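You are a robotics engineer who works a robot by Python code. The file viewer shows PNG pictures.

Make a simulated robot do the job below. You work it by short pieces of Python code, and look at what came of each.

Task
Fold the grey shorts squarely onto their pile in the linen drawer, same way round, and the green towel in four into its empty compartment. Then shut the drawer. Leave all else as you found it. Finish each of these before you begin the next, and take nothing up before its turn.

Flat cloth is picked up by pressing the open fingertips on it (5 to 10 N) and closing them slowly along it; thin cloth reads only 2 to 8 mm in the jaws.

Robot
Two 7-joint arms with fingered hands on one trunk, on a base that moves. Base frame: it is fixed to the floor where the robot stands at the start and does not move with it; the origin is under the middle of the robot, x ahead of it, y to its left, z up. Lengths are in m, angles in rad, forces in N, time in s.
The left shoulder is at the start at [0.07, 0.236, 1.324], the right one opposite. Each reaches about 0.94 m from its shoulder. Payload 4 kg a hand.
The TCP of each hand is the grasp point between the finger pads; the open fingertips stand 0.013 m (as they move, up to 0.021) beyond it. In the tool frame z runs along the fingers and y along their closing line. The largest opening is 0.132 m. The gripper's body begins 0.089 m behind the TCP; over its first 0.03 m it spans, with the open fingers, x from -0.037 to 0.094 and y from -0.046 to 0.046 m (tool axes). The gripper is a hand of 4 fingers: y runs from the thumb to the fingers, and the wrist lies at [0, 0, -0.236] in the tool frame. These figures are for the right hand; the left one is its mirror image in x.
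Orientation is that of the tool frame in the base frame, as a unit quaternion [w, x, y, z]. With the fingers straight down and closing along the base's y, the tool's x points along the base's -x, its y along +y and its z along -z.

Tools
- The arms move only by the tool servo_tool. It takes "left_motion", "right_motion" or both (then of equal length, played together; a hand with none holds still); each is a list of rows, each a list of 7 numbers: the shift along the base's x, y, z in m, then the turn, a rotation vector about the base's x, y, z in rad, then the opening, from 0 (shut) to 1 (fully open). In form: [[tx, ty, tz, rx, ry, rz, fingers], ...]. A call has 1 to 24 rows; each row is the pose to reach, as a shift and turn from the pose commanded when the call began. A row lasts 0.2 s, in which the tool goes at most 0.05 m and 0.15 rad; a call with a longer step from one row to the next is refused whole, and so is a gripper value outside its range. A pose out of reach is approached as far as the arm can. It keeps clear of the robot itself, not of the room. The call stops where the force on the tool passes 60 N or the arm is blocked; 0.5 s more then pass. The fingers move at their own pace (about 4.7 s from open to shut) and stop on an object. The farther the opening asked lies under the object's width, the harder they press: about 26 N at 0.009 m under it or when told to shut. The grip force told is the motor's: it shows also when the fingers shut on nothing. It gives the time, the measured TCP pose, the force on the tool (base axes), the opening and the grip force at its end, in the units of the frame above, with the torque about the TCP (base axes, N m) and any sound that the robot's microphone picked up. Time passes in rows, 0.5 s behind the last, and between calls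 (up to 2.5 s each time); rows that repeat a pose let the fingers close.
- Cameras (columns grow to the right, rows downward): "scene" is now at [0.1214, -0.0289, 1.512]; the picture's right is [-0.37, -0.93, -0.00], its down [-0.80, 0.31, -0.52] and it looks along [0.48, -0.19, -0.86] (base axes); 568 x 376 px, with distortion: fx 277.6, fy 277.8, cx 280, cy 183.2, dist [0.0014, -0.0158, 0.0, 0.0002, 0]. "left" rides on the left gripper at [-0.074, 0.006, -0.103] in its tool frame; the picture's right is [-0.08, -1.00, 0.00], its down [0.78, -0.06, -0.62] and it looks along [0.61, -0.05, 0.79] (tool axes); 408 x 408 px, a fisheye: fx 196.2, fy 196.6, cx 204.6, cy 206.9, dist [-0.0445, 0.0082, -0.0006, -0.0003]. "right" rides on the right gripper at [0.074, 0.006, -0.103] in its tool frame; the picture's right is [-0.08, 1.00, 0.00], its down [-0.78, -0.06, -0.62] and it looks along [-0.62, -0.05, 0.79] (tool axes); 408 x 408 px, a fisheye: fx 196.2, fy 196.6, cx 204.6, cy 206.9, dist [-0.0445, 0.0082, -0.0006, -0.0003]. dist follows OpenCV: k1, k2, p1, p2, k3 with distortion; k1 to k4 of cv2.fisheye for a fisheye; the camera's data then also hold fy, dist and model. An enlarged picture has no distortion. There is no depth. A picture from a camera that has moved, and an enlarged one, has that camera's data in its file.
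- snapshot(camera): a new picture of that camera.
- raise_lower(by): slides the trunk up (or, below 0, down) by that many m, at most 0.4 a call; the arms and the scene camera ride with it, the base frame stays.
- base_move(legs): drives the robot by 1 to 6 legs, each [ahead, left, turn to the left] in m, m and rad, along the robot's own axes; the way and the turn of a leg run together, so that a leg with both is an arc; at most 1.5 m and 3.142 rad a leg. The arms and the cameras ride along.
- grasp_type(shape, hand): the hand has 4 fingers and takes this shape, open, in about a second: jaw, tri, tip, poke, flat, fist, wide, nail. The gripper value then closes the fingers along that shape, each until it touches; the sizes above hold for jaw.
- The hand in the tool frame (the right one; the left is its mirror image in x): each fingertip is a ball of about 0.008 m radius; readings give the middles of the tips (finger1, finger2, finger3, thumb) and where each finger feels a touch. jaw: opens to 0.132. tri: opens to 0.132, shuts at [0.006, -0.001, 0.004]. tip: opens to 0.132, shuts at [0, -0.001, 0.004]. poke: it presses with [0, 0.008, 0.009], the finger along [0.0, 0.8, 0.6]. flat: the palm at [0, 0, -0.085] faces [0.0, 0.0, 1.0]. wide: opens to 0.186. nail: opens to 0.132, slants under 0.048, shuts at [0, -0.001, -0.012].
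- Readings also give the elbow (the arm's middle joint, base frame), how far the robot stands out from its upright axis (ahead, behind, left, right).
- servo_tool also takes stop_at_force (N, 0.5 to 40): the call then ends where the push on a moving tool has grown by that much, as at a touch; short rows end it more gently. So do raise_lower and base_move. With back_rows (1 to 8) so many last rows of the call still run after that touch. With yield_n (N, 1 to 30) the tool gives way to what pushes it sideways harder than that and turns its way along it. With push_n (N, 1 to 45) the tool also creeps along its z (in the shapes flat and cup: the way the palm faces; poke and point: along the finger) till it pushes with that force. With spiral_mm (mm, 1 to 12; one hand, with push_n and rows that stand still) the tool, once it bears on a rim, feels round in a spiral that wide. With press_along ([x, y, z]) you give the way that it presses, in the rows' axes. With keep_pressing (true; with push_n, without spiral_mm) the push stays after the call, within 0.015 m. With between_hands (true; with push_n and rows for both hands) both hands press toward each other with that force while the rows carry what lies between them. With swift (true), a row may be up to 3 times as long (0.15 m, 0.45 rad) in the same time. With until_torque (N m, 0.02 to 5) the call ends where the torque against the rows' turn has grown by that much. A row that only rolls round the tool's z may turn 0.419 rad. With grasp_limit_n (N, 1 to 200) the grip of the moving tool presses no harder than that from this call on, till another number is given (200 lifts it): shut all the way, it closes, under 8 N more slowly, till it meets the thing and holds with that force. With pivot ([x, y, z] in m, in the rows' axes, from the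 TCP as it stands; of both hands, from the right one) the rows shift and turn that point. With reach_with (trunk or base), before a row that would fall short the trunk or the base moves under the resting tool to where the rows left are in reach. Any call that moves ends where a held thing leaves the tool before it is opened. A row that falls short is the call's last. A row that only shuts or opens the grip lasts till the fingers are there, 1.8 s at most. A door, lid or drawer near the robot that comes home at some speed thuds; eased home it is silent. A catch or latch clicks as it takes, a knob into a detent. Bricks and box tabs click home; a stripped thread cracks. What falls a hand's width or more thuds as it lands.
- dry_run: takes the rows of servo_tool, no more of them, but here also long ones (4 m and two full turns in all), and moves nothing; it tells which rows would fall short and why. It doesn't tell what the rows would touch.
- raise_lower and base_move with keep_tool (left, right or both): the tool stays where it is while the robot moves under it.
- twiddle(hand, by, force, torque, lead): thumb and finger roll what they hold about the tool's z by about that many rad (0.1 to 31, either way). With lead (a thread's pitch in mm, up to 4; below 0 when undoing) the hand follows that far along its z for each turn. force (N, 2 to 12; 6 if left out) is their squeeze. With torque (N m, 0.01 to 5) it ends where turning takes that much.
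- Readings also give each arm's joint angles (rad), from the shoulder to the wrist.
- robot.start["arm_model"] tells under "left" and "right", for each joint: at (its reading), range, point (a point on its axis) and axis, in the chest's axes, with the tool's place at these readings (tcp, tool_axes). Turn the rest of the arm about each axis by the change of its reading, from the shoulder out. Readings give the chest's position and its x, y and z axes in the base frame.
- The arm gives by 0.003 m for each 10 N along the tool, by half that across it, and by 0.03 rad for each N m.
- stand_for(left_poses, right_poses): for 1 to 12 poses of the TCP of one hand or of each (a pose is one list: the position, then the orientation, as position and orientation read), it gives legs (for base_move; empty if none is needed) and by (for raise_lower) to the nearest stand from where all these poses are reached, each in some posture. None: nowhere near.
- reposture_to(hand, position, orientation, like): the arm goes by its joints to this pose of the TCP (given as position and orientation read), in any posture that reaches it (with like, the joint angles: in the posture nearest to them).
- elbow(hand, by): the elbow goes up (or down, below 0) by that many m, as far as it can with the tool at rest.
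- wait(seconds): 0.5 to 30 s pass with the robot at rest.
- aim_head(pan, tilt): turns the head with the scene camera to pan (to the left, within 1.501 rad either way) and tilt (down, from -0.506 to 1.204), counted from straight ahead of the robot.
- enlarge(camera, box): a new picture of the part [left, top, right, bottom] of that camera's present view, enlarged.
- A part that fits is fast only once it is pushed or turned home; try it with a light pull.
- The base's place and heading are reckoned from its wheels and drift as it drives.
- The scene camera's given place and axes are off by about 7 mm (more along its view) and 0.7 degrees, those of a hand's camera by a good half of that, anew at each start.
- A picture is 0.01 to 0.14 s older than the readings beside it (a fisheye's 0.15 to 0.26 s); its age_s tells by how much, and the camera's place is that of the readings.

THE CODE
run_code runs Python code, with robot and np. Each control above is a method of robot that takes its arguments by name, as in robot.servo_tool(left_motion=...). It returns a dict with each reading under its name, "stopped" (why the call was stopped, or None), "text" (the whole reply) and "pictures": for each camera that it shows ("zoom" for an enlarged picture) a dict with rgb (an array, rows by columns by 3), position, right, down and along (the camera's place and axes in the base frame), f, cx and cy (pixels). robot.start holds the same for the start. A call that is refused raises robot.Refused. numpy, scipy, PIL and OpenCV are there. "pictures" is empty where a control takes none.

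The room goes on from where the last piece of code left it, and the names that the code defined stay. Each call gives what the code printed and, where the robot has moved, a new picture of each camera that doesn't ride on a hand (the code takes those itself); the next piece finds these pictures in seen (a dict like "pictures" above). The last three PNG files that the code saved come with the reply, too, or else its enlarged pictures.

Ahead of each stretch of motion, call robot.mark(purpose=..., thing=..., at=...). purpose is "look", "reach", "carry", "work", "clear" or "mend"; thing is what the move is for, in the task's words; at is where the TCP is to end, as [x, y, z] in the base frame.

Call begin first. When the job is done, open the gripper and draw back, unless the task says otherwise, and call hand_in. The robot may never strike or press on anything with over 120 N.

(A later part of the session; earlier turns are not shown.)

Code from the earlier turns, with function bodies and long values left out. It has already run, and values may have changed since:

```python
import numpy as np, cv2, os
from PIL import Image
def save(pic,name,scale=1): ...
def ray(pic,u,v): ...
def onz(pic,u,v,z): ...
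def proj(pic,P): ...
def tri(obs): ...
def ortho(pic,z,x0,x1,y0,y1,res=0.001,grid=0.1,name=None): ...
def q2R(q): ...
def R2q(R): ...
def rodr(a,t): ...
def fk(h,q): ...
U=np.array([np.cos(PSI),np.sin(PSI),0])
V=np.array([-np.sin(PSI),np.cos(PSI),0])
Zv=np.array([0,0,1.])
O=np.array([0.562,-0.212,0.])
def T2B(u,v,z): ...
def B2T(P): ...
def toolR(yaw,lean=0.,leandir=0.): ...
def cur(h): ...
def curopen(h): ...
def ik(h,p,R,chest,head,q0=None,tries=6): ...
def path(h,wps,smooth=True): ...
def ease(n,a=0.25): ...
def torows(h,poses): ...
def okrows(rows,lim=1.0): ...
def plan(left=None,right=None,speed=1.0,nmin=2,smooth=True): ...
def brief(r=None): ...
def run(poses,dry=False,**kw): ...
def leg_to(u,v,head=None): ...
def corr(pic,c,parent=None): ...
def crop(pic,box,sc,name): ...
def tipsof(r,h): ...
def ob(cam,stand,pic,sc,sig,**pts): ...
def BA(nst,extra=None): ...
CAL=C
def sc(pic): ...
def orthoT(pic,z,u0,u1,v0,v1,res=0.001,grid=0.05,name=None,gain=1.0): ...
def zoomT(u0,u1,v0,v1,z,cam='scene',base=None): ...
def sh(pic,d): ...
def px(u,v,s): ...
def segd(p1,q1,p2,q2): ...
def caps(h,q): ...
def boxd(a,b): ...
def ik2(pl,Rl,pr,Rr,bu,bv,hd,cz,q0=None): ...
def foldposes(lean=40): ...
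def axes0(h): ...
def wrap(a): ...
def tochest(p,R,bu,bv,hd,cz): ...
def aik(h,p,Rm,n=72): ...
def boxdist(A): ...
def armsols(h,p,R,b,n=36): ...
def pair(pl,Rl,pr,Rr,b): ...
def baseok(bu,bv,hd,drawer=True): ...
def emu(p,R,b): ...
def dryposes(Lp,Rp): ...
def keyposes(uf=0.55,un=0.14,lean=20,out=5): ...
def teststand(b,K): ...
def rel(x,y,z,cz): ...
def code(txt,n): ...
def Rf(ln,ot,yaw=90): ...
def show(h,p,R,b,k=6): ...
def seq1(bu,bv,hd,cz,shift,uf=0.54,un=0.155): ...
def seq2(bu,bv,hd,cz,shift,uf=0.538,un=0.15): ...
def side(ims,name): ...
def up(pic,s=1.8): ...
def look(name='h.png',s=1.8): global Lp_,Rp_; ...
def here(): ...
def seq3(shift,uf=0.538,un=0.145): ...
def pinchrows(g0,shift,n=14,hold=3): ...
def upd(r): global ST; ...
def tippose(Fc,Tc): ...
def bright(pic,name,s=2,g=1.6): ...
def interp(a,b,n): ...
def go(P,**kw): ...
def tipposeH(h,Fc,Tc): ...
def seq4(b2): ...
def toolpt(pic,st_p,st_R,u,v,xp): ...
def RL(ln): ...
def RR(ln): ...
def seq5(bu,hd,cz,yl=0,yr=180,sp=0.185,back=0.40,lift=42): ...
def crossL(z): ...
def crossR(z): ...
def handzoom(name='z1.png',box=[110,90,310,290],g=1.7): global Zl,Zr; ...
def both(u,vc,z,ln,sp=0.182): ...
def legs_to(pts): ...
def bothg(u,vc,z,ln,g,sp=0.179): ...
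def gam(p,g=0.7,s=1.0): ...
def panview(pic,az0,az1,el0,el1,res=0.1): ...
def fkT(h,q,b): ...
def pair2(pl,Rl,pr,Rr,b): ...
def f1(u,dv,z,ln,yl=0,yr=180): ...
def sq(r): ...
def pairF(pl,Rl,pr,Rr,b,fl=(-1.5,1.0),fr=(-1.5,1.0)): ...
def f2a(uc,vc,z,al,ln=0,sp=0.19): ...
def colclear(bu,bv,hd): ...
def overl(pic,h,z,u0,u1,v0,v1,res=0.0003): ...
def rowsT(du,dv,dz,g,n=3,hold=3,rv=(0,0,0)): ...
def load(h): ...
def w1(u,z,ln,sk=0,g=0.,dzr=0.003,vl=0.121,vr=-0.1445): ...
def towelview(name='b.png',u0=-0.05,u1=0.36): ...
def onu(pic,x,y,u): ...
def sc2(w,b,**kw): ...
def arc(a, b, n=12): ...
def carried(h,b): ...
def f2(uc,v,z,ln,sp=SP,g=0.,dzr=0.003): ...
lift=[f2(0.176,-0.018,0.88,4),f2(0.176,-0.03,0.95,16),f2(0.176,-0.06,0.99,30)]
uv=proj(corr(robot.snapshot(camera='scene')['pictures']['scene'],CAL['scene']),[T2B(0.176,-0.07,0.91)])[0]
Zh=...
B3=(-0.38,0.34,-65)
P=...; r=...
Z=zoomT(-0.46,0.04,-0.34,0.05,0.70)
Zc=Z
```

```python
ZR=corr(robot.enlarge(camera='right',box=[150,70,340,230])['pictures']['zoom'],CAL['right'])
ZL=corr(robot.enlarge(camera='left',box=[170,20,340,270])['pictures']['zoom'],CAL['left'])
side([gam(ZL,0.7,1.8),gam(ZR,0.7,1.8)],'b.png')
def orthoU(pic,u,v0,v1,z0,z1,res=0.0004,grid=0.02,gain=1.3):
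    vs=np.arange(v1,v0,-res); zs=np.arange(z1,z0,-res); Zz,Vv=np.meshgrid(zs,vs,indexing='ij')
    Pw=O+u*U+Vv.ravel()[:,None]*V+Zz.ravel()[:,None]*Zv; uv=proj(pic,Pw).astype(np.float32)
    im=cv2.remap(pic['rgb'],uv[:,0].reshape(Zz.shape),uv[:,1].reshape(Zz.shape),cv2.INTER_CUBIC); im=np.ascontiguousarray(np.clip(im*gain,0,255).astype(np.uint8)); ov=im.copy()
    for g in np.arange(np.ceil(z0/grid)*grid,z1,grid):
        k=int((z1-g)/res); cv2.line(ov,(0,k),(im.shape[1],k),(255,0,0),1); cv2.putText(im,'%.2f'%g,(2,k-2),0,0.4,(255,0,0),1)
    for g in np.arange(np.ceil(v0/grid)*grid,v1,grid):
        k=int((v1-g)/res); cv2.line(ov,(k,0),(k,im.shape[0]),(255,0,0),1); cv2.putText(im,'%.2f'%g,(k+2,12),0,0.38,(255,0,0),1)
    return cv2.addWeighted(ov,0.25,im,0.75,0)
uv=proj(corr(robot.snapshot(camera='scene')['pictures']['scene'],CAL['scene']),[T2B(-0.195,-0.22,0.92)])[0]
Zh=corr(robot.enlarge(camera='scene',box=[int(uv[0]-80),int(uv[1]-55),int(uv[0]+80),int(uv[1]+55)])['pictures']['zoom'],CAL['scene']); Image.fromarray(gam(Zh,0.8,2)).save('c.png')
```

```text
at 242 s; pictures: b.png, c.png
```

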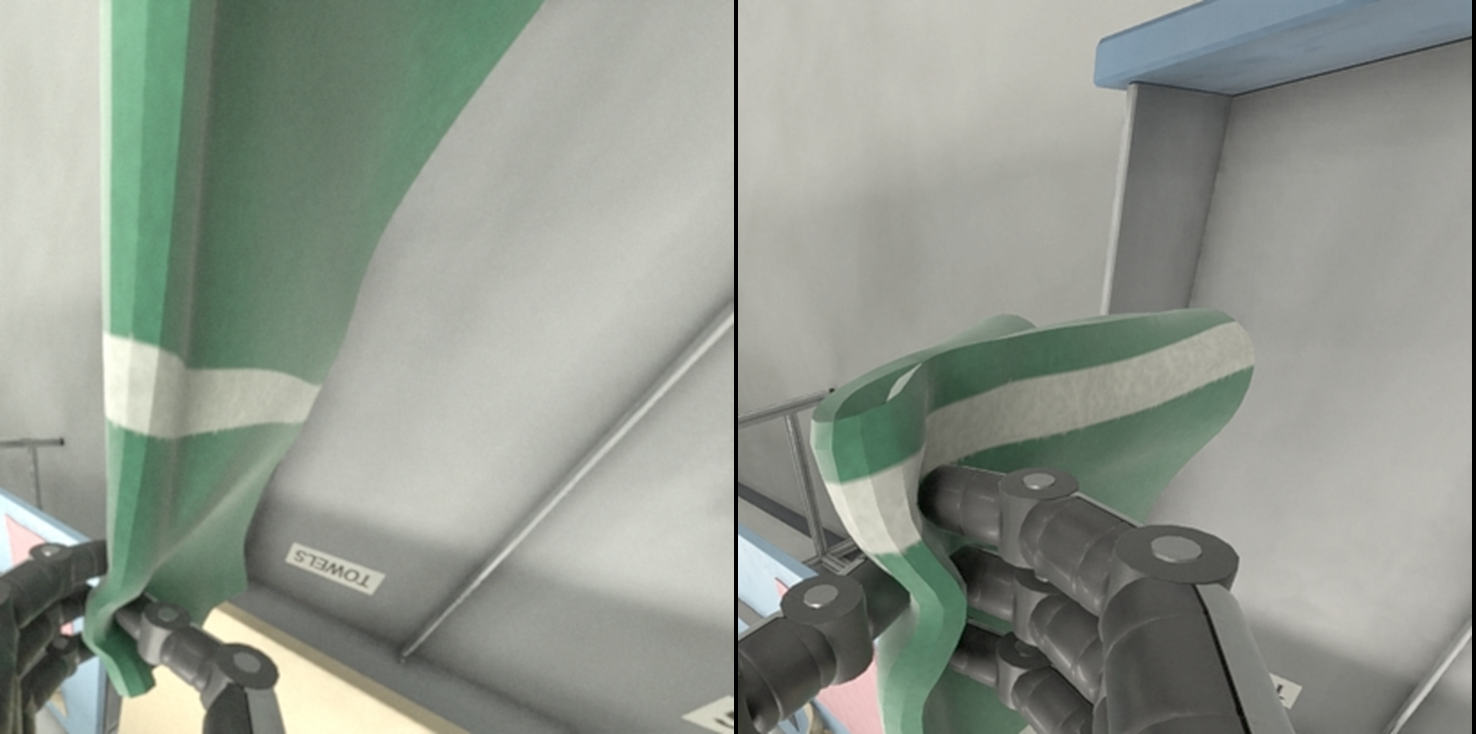

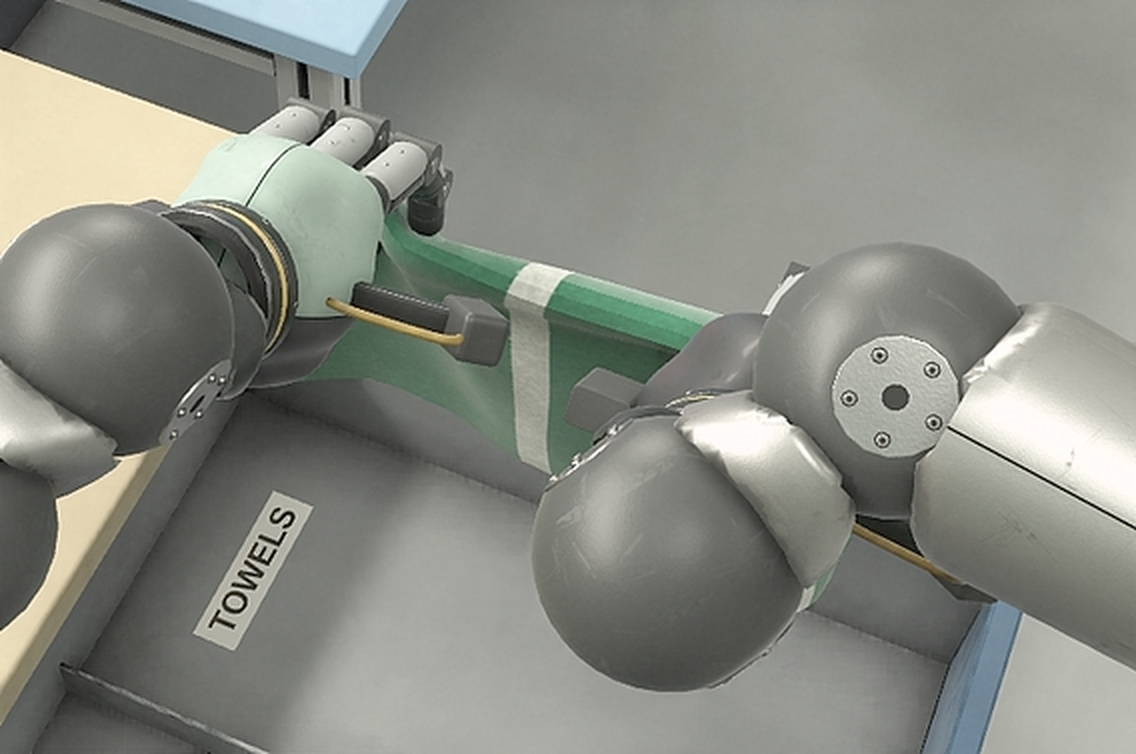

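```python
hb=here()
lay=[(-0.215,0.835,48),(-0.25,0.825,48),(-0.285,0.815,48),(-0.265,0.79,48),(-0.235,0.777,47),(-0.195,0.75,43),(-0.16,0.72,37),(-0.135,0.698,30),(-0.11,0.73,25),(-0.10,0.82,15)]
for c in (1.288,1.32):
    Lp=[emu(*f2(-0.195,v,z,ln)[0][:2],(*hb[:3],c)) for v,z,ln in lay]; Rp=[emu(*f2(-0.195,v,z,ln)[1][:2],(*hb[:3],c)) for v,z,ln in lay]
    print(c,dryposes(Lp,Rp))
```

```text
1.288 every row is in reach
1.32 every row is in reach
at 242 s; pictures: scene
```

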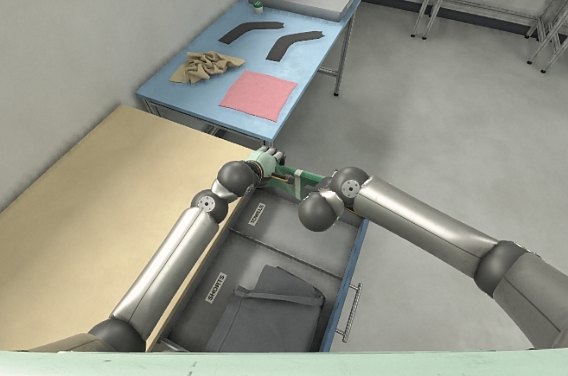

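```python
r=upd(robot.raise_lower(by=-0.148)); brief(r); look()
ZR=corr(robot.enlarge(camera='right',box=[170,60,370,240])['pictures']['zoom'],CAL['right'])
ZL=corr(robot.enlarge(camera='left',box=[190,20,360,270])['pictures']['zoom'],CAL['left'])
side([gam(ZL,0.6,1.8),gam(ZR,0.6,1.8)],'b.png')
def zoomat(u,v,z,w=90,h=65,name='c.png',g=0.7):
    uv=proj(corr(robot.snapshot(camera='scene')['pictures']['scene'],CAL['scene']),[T2B(u,v,z)])[0]
    Zh=corr(robot.enlarge(camera='scene',box=[int(max(0,uv[0]-w)),int(max(0,uv[1]-h)),int(min(568,uv[0]+w)),int(min(376,uv[1]+h))])['pictures']['zoom'],CAL['scene']); Image.fromarray(gam(Zh,g,2)).save(name); return Zh
Zh=zoomat(-0.195,-0.2,0.75)
```

```text
t 244.3 stopped: None base [0.2324, 0.1723, -1.269] chest z 1.2909
  left T [-0.103  -0.2144  0.8383] F [-1.6, -0.2, -0.8] w 0.0076 gf 13.6 q [0.155, 0.152, -0.49, 1.726, -0.187, -0.939, 0.328] elb [-0.07  0.32  0.95]
  right T [-0.2865 -0.2143  0.84  ] F [1.3, -0.5, -0.3] w 0.0129 gf 14.2 q [0.569, 0.473, -1.059, 1.847, -1.161, -1.693, -0.546] elb [-0.61 -0.05  1.03]
at 245 s; pictures: scene, h.png, b.png, c.png
```

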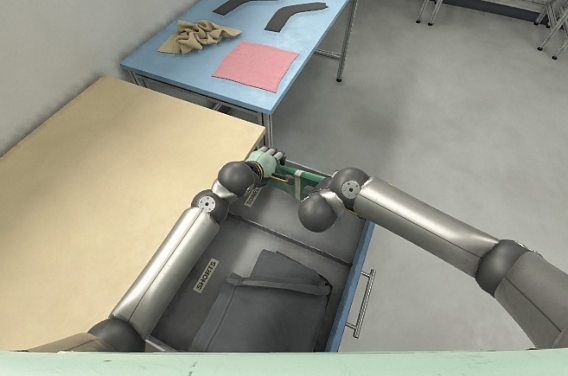

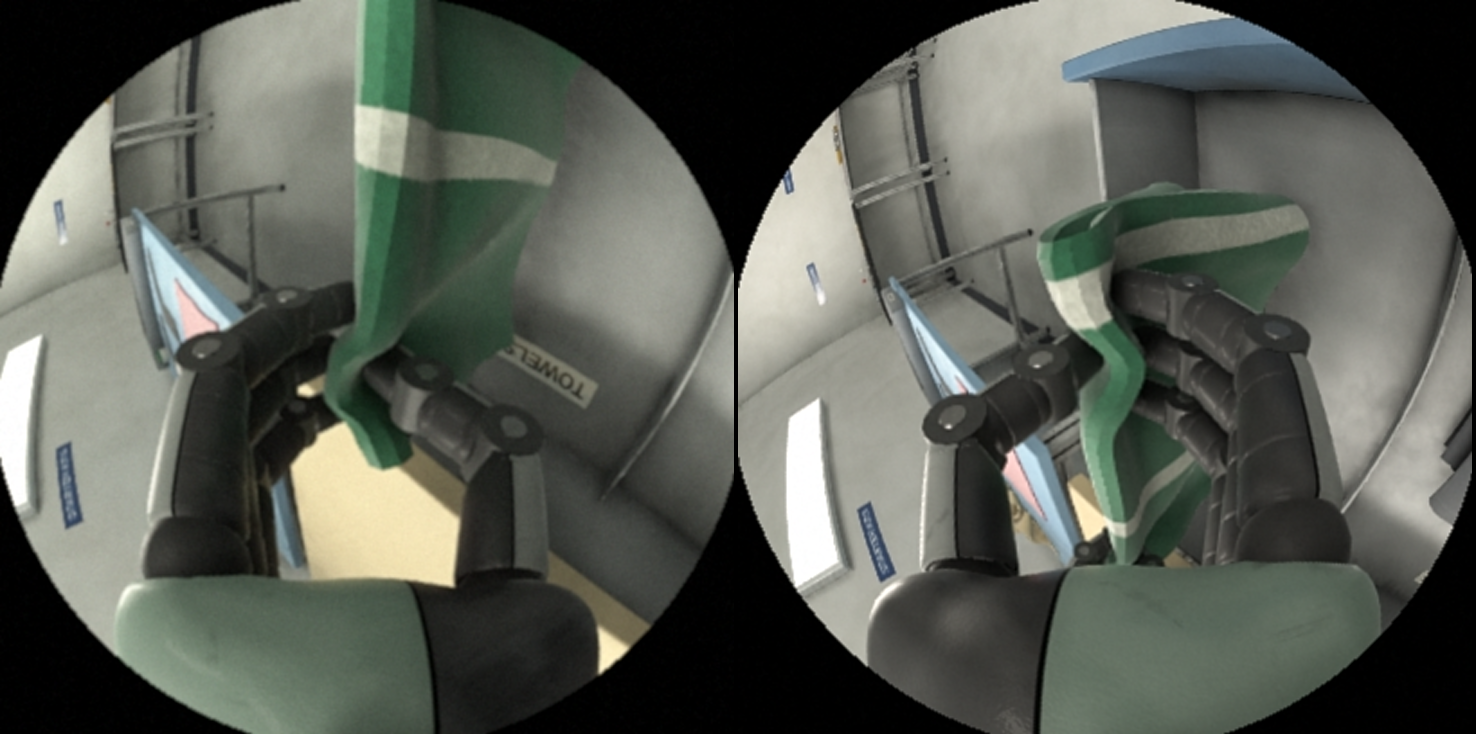

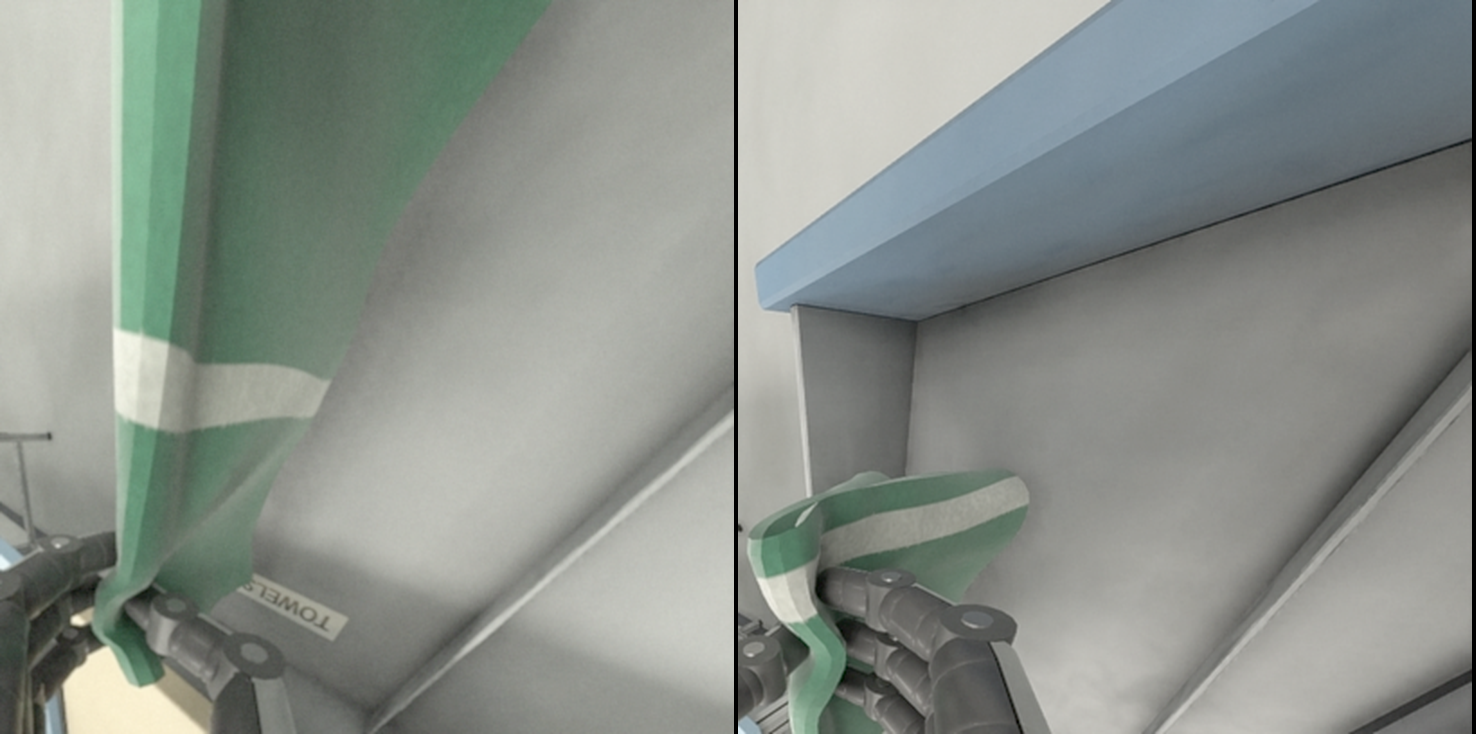

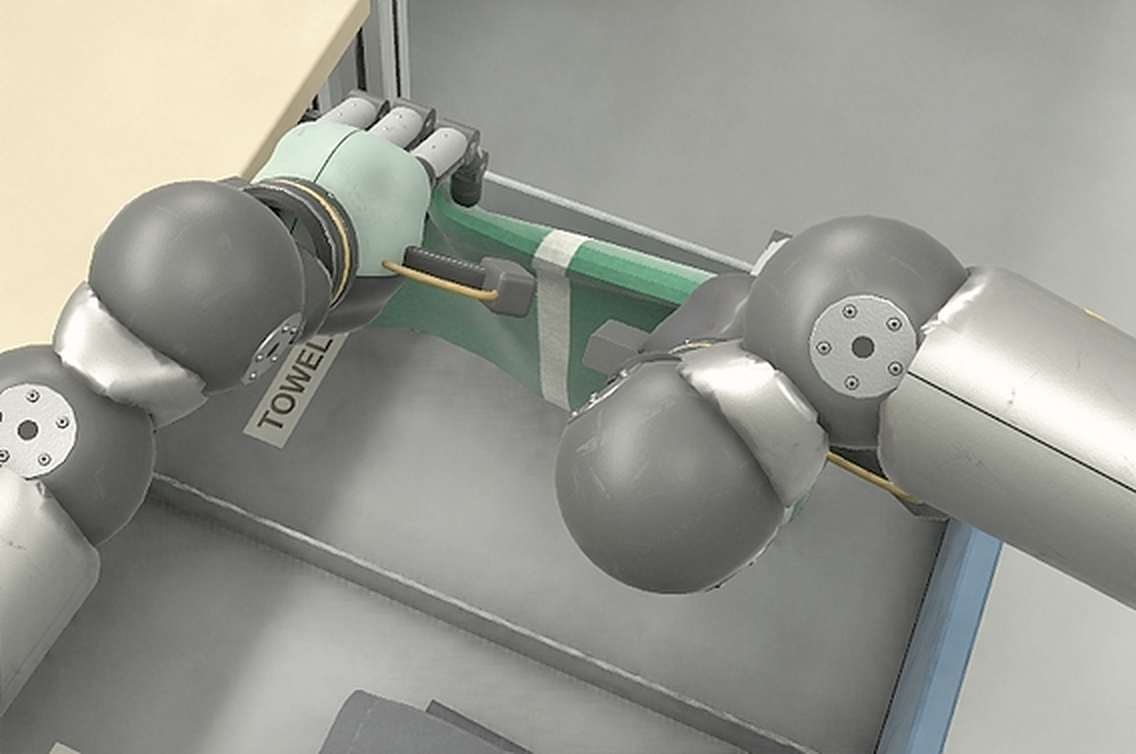

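```python
Rold=dict(Rp_); Rold['position']=(np.array(Rp_['position'])+np.array([0,0,0.1479])+U*0.0007-V*0.0006).tolist()
for nm,a,b in (('foot',(530,112),(458,92)),('top',(483,97),(354,80))):
    P_,e=tri([(Rold,*px(*a,1.8)),(Rp_,*px(*b,1.8))]); print(nm,B2T(P_),e)
for nm,c,z in (('foot',(917-738,321),0.655),('top',(796-738,306),0.76),('div foot',(1472-738,350),0.655),('div top',(1472-738,385),0.687)):
    print(nm,B2T(onz(ZR,*px(*c,1.8),z)))
print('scene wall top',B2T(onz(Zh,*px(490,178,2),0.76)),B2T(onz(Zh,*px(750,270,2),0.76)),'div foot',B2T(onz(Zh,*px(500,622,2),0.655)),'top',B2T(onz(Zh,*px(510,608,2),0.687)))
for c in ((600,424),(548,405),(568,410)): pass
P_,e=tri([(Zh,*px(543,402,2)),(ZL,*px(312,417,1.8))]); print('stripe low',B2T(P_),e)
P_,e=tri([(Zh,*px(568,411,2)),(ZL,*px(330,381,1.8))]); print('stripe low',B2T(P_),e)
```

```text
foot [-0.4061 -0.3047  0.6508] [0.0001, 0.0001]
top [-0.4056 -0.3051  0.759 ] [0.001, 0.001]
foot [-0.4062 -0.3043  0.655 ]
top [-0.4049 -0.3028  0.76  ]
div foot [-0.3613 -0.094   0.655 ]
div top [-0.3533 -0.0941  0.687 ]
scene wall top [-0.1052 -0.2997  0.76  ] [-0.2589 -0.3002  0.76  ] div foot [-0.202  -0.0994  0.655 ] top [-0.2084 -0.0962  0.687 ]
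stripe low [-0.1779 -0.2138  0.6961] [0.001, 0.001]
stripe low [-0.1944 -0.2083  0.7067] [0.0008, 0.0008]
at 245 s; pictures: none, as the robot has not moved
```

```python
W=[f2(-0.195,-0.255,0.826,48),f2(-0.195,-0.290,0.814,48)]
P=plan(left=[w[0] for w in W],right=[w[1] for w in W],speed=0.3)
r=go(P); brief(r); look()
ZR=corr(robot.enlarge(camera='right',box=[170,60,370,240])['pictures']['zoom'],CAL['right'])
ZL=corr(robot.enlarge(camera='left',box=[190,20,360,270])['pictures']['zoom'],CAL['left'])
side([gam(ZL,0.6,1.8),gam(ZR,0.6,1.8)],'b.png'); Zh=zoomat(-0.195,-0.25,0.75)
```

```text
t 247.2 stopped: None base [0.2324, 0.1724, -1.269] chest z 1.2907
  left T [-0.1037 -0.2902  0.8124] F [-1.2, -0.2, -0.5] w 0.0076 gf 13.8 q [0.34, 0.047, -0.524, 1.389, -0.147, -0.819, 0.295] elb [-0.08  0.25  0.97]
  right T [-0.2865 -0.2912  0.8166] F [0.7, -0.1, 0.1] w 0.0129 gf 13.5 q [0.99, 0.538, -1.548, 1.648, -0.962, -1.34, -0.405] elb [-0.59 -0.13  1.12]
  > left joints allow a turn about the tool's z of: [5.411, -0.524]
  > right joints allow a turn about the tool's z of: [6.283, -3.491]
at 247 s; pictures: scene, h.png, b.png, c.png
```

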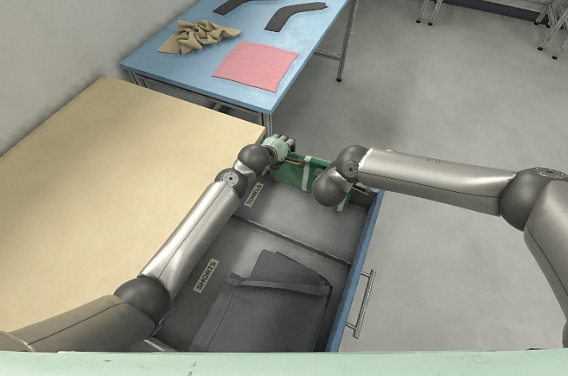

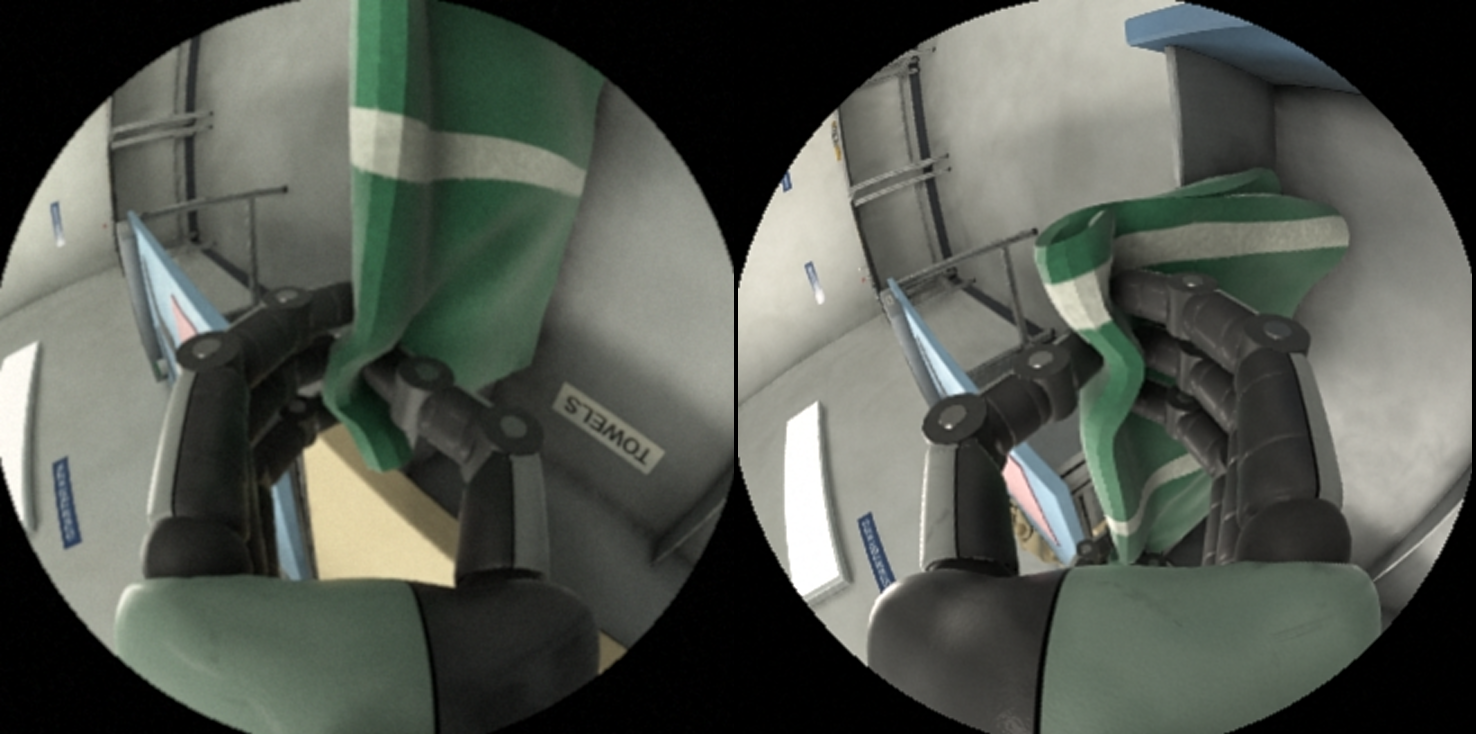

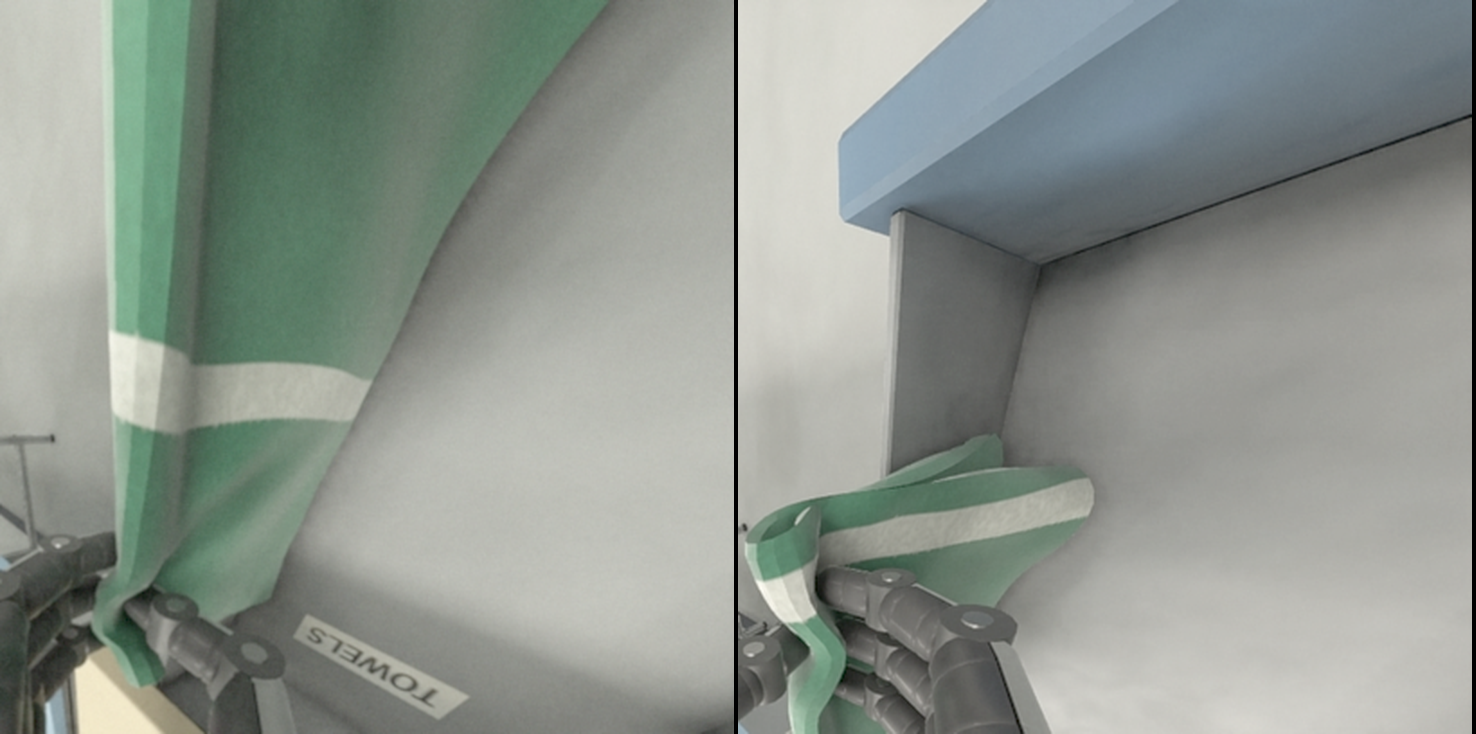

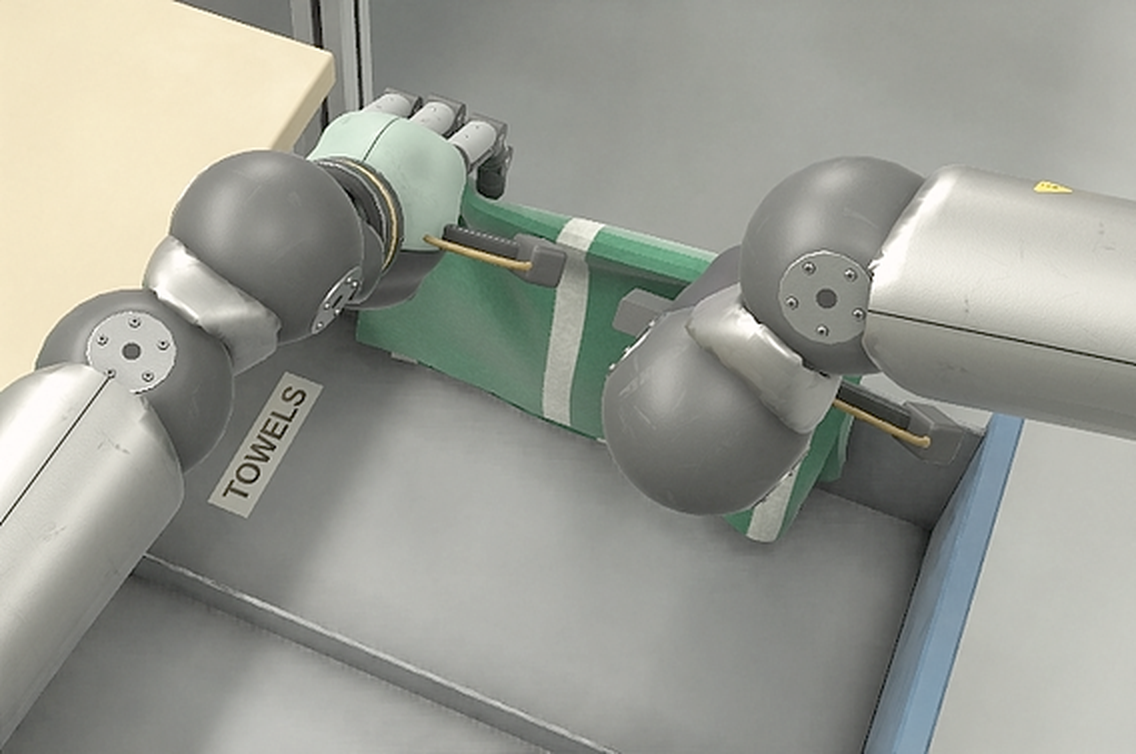

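```python
for nm,obs in (('inner half near corner',[(Zh,*px(762,540,2)),(ZR,*px(1092-738,498,1.8))]),
               ('outer half near corner',[(Zh,*px(838,476,2)),(ZR,*px(994-738,440,1.8))]),
               ('stripe low',[(Zh,*px(556,422,2)),(ZL,*px(362,400,1.8))]),
               ('far corner',[(Zh,*px(358,341,2)),(ZL,*px(271,598,1.8))])):
    P_,e=tri(obs); print(nm,B2T(P_),e,[B2T(onz(obs[1][0],obs[1][1],obs[1][2],z)).round(3).tolist() for z in (0.66,0.675)])
```

```text
inner half near corner [-0.3191 -0.2457  0.6702] [0.0001, 0.0001] [[-0.317, -0.247, 0.66], [-0.32, -0.245, 0.675]]
outer half near corner [-0.3452 -0.2912  0.6896] [0.0004, 0.0004] [[-0.342, -0.304, 0.66], [-0.344, -0.297, 0.675]]
stripe low [-0.1874 -0.2666  0.6776] [0.0017, 0.0017] [[-0.189, -0.272, 0.66], [-0.189, -0.268, 0.675]]
far corner [-0.0581 -0.2679  0.6758] [0.0035, 0.0035] [[-0.052, -0.27, 0.66], [-0.061, -0.266, 0.675]]
at 247 s; pictures: none, as the robot has not moved
```

```python
W=[f2(-0.195,v,z,ln) for v,z,ln in ((-0.277,0.796,50),(-0.245,0.783,50),(-0.215,0.765,48),(-0.19,0.734,43),(-0.165,0.709,36),(-0.148,0.698,31))]
P=plan(left=[w[0] for w in W],right=[w[1] for w in W],speed=0.3)
d=run(P,dry=True)
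if 'every row' in d['text']:
    r=go(P); brief(r); look()
    ZR=corr(robot.enlarge(camera='right',box=[60,40,340,280])['pictures']['zoom'],CAL['right'])
    ZL=corr(robot.enlarge(camera='left',box=[60,20,340,280])['pictures']['zoom'],CAL['left'])
    side([gam(ZL,0.6,1.8),gam(ZR,0.6,1.8)],'b.png'); Zh=zoomat(-0.195,-0.2,0.67)
```

```text
18 rows; dry: every row is in reach
left fingertips at the last pose, as now bent (base frame): [[0.414, -0.352, 0.7], [0.436, -0.363, 0.703], [0.46, -0.358, 0.7], [0.44, -0.339, 0.694]]
right fingertips at the last pose, as now bent (base frame): [[0.237, -0.308, 0.693], [0.26, -0.307, 0.69], [0.282, -0.314, 0.693], [0.257, -0.327, 0.705]]
t 251.6 stopped: None base [0.2324, 0.1723, -1.269] chest z 1.2902
  left T [-0.1036 -0.1481  0.6986] F [-1.0, -0.1, -0.5] w 0.0072 gf 13.7 q [0.11, 0.147, -0.501, 1.504, -0.225, -0.97, 0.321] elb [-0.08  0.33  0.95]
  right T [-0.2862 -0.1471  0.7017] F [0.8, -0.7, 0.2] w 0.0106 gf 13.9 q [0.724, 0.447, -1.477, 1.611, -1.002, -1.283, -0.349] elb [-0.58 -0.07  1.05]
  > left joints allow a turn about the tool's z of: [5.411, -1.047]
  > right joints allow a turn about the tool's z of: [6.109, -3.665]
at 252 s; pictures: scene, h.png, b.png, c.png
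```

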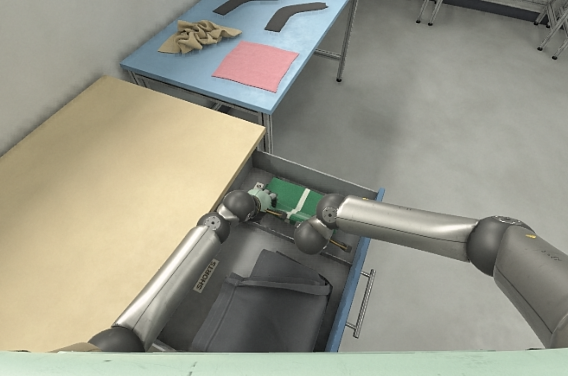

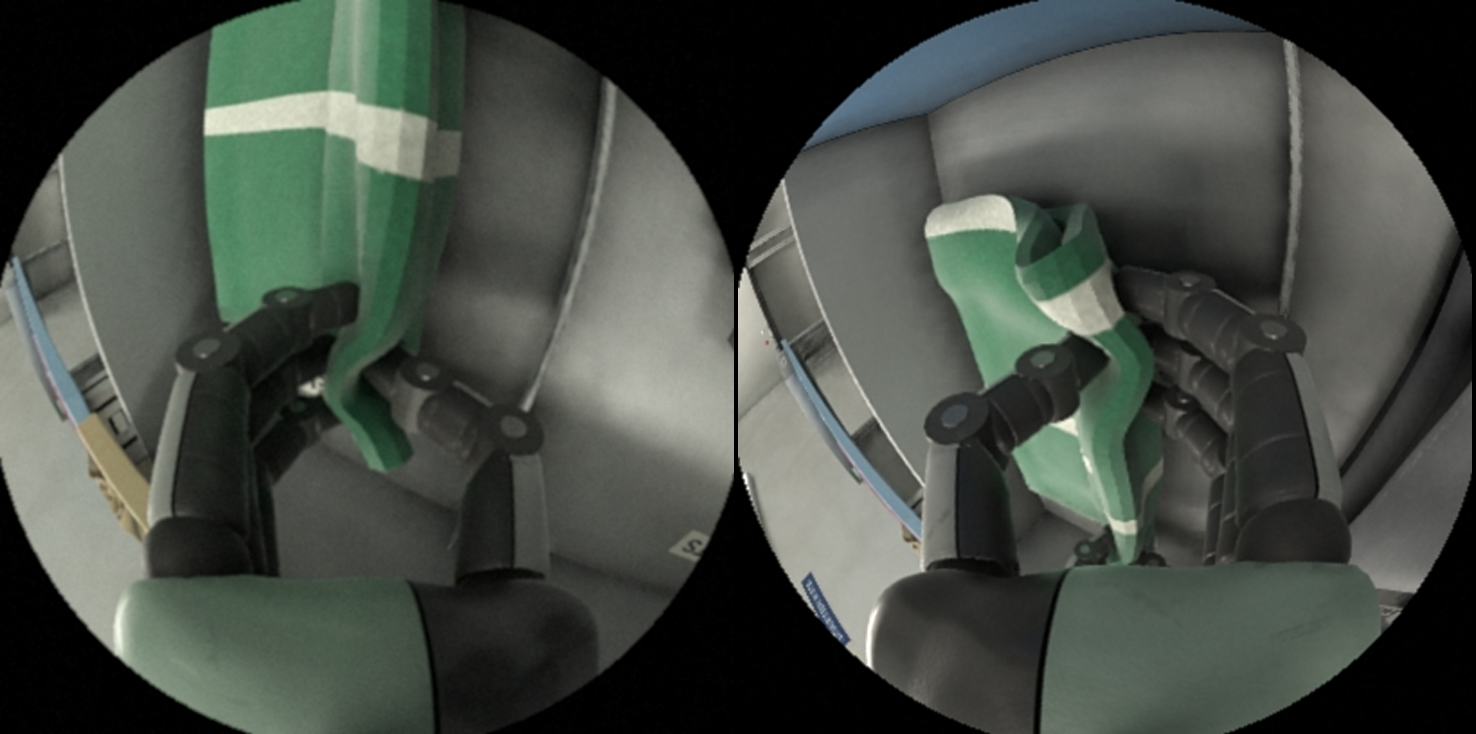

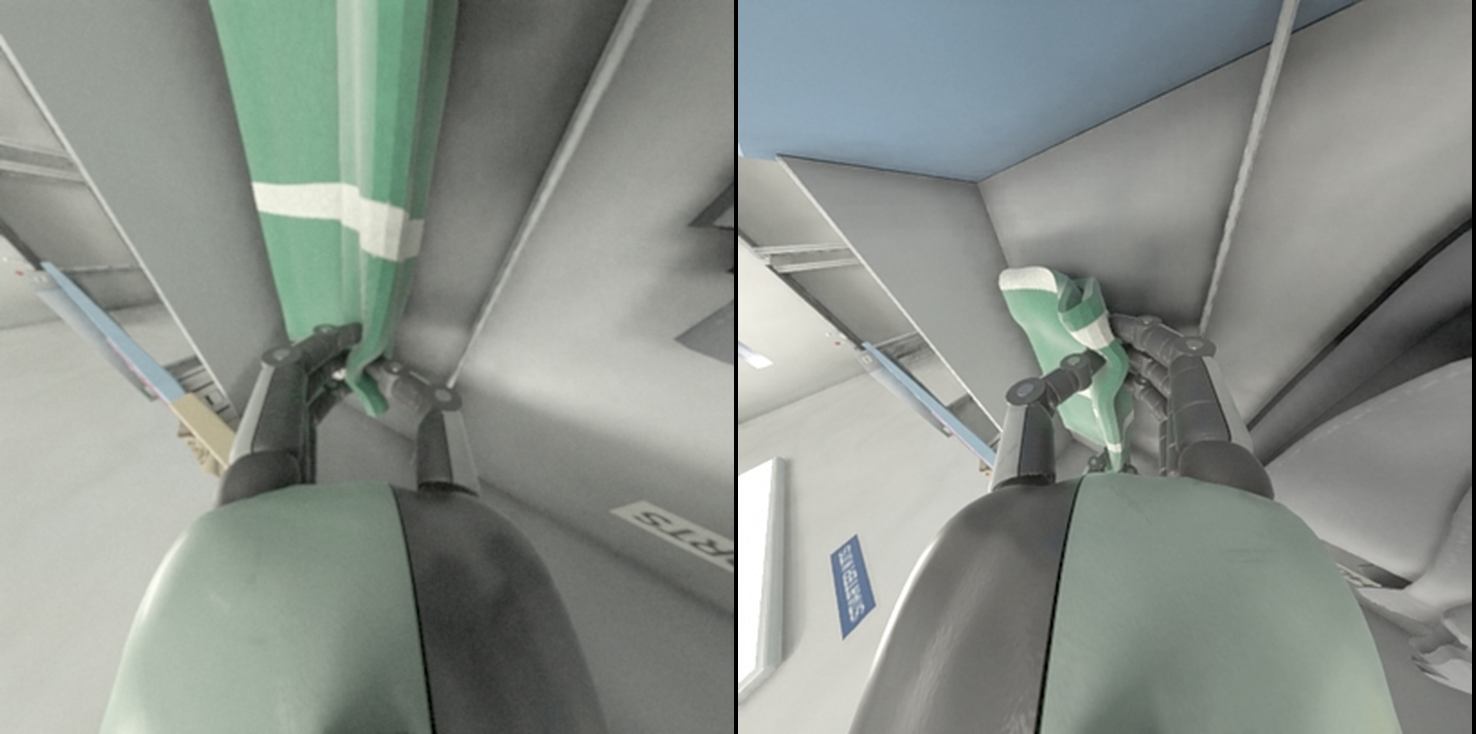

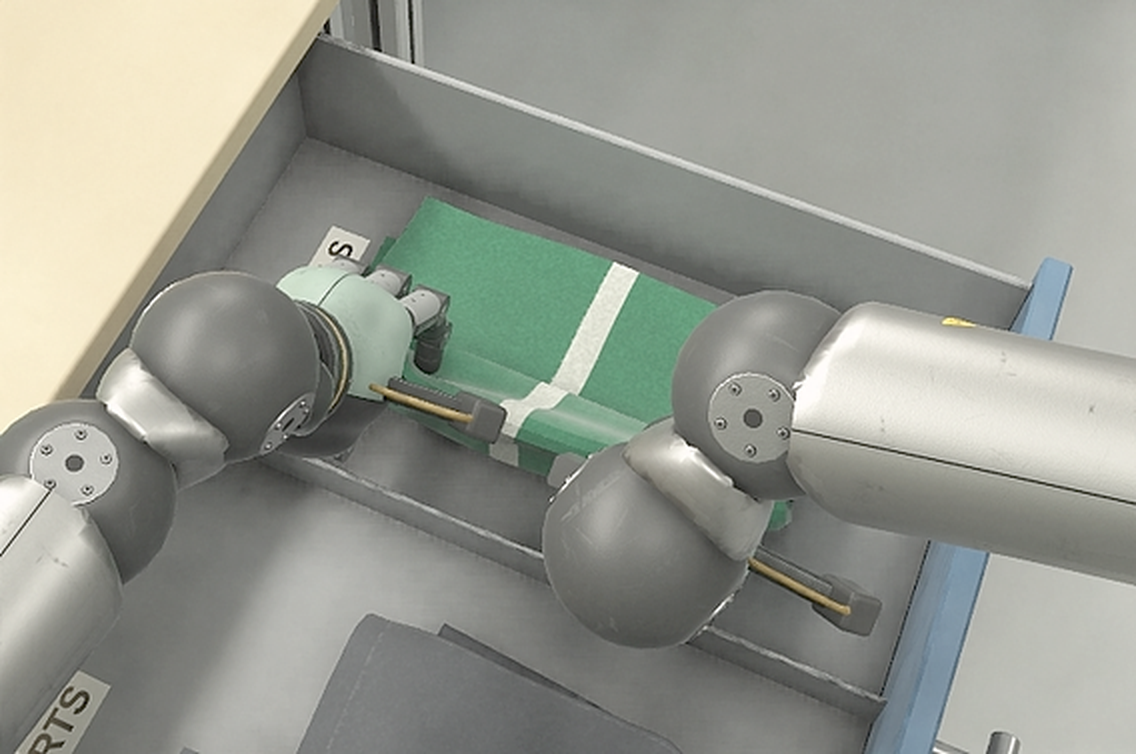

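```python
Zq=zoomT(-0.40,0.0,-0.32,-0.08,0.665)
orthoT(Zq,0.665,-0.42,0.03,-0.32,-0.06,0.0005,0.02,'a.png',gain=1.25)
Z2=zoomat(-0.07,-0.25,0.66,30,22,'c.png')
ZR2=corr(robot.enlarge(camera='right',box=[95,85,235,195])['pictures']['zoom'],CAL['right']); Image.fromarray(gam(ZR2,0.6,2.2)).save('b.png')
```

```text
at 252 s; pictures: a.png, c.png, b.png
```

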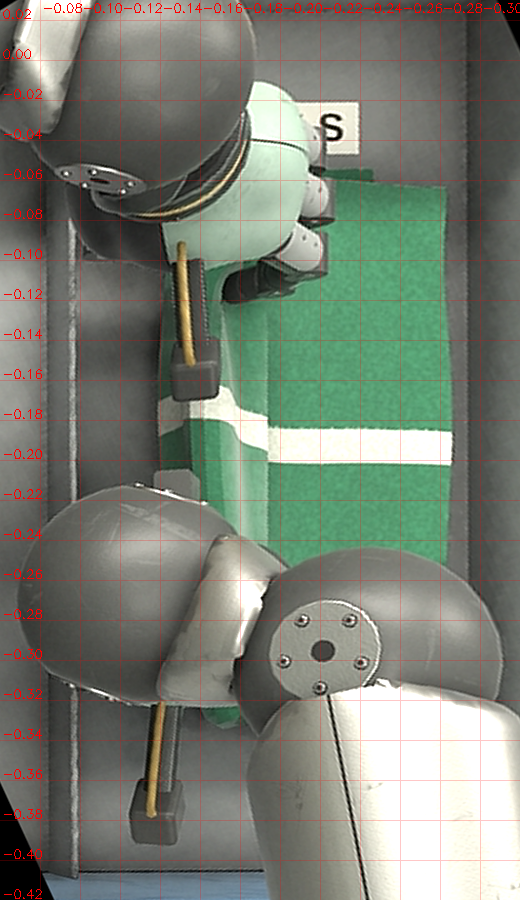

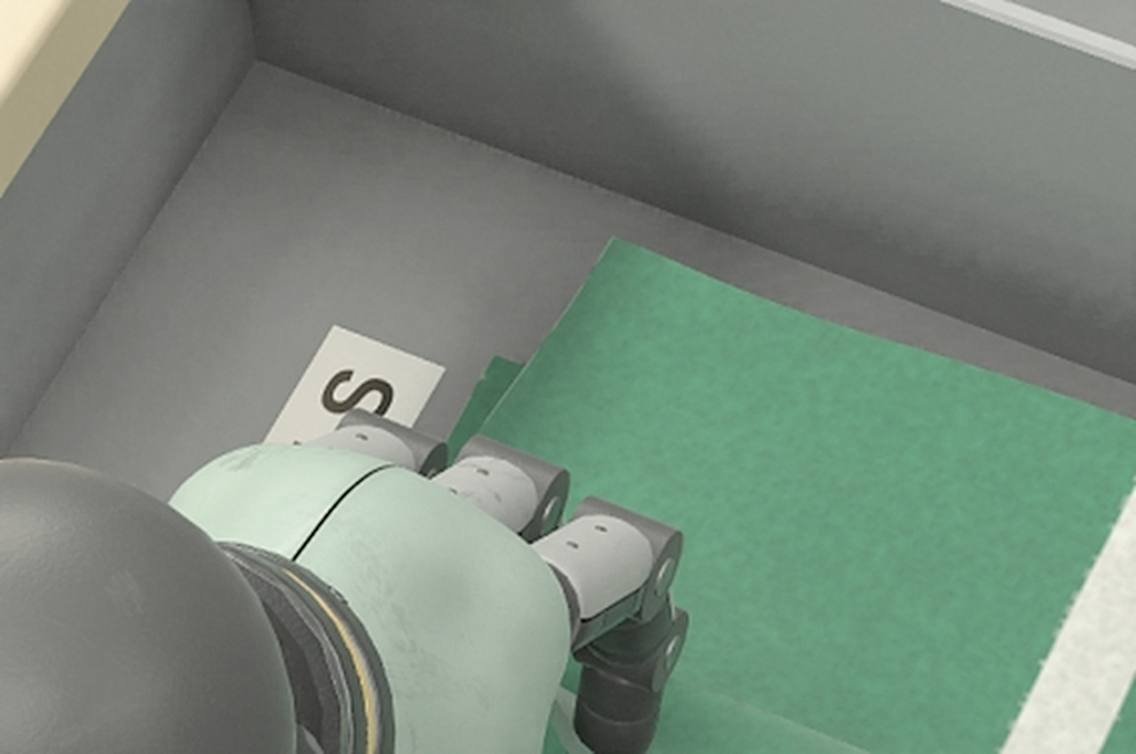

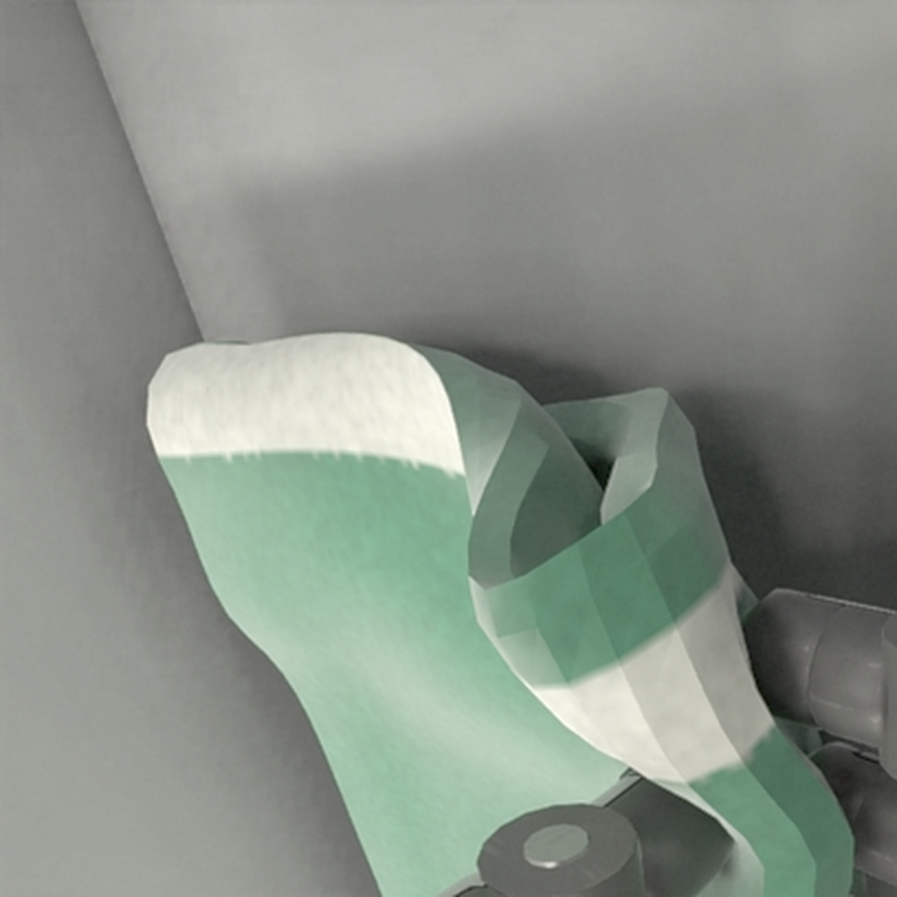

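```python
A_=((-0.19,0.765,42),(-0.215,0.84,52),(-0.245,0.91,58),(-0.30,0.93,60),(-0.352,0.91,62),(-0.355,0.865,65),(-0.31,0.835,68),(-0.255,0.79,68))
B_=((-0.225,0.74,62),(-0.19,0.715,52),(-0.16,0.703,40),(-0.14,0.696,31))
W=[f2(-0.195,*a) for a in A_+B_]
print(dryposes([w[0][:2] for w in W],[w[1][:2] for w in W]))
hb=here()
for a in ((-0.355,0.865,65),(-0.255,0.79,68),(-0.225,0.74,62),(-0.19,0.715,52)):
    w=f2(-0.195,*a); print(a,sq(pairF(w[0][0],w[0][1],w[1][0],w[1][1],hb,fr=(-2.4,-0.8))))
```

```text
every row is in reach
(-0.355, 0.865, 65) 0.29 [0.4, -0.1, -0.4, 1.2, -0.1, -0.5, 0.1] [0.8, 0.5, -1.6, 1.5, 1.2, -1.2, -2.4]
(-0.255, 0.79, 68) 0.09 [0.2, 0.2, -0.7, 1.4, 0.1, -0.3, 0.3] [1.1, 0.3, -2.4, 1.6, 0.6, -1.7, -1.2]
(-0.225, 0.74, 62) -0.01 [0.6, 0.4, -1.5, 1.3, 0.4, -0.4, 1.0] [1.0, 0.3, -2.3, 1.5, 0.7, -1.6, -1.3]
(-0.19, 0.715, 52) 0.07 [0.5, 0.5, -1.4, 1.4, 0.2, -0.6, 1.0] [0.9, 0.4, -2.0, 1.6, 0.4, -1.5, -1.2]
at 252 s; pictures: scene
```

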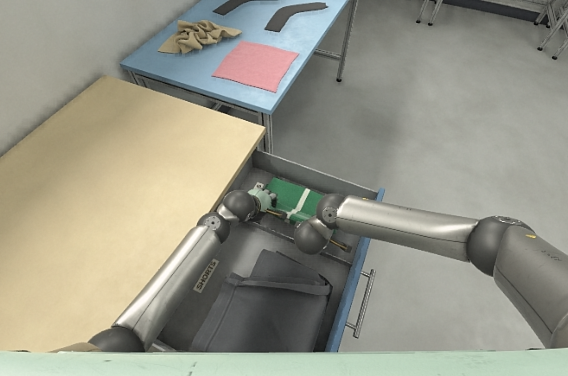

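```python
robot.mark(purpose='mend',thing='green towel, halves uneven after the lay-in',at=f2(-0.195,-0.14,0.696,31)[1][0].tolist())
W=[f2(-0.195,*a) for a in A_[:-1]+((-0.255,0.792,66),)]
P=plan(left=[w[0] for w in W],right=[w[1] for w in W],speed=0.5)
print(len(P['left']))
r=go(P); brief(r); look()
ZR=corr(robot.enlarge(camera='right',box=[110,60,330,260])['pictures']['zoom'],CAL['right'])
ZL=corr(robot.enlarge(camera='left',box=[110,20,340,270])['pictures']['zoom'],CAL['left'])
side([gam(ZL,0.6,1.8),gam(ZR,0.6,1.8)],'b.png'); Zh=zoomat(-0.195,-0.28,0.77,75,55)
```

```text
31
t 260.1 stopped: None base [0.2325, 0.1723, -1.269] chest z 1.2895
  left T [-0.1038 -0.2539  0.7933] F [-1.4, -0.7, -0.6] w 0.0076 gf 14.1 q [0.15, 0.143, -0.586, 1.431, 0.044, -0.337, 0.218] elb [-0.07  0.32  0.95]
  right T [-0.2862 -0.2549  0.7951] F [0.5, -0.9, 0.1] w 0.0076 gf 14.6 q [1.038, 0.377, -1.943, 1.58, -0.784, -1.653, -0.192] elb [-0.54 -0.12  1.11]
  > left joints allow a turn about the tool's z of: [4.887, -1.222]
  > right joints allow a turn about the tool's z of: [4.887, -3.316]
at 261 s; pictures: scene, h.png, b.png, c.png
```

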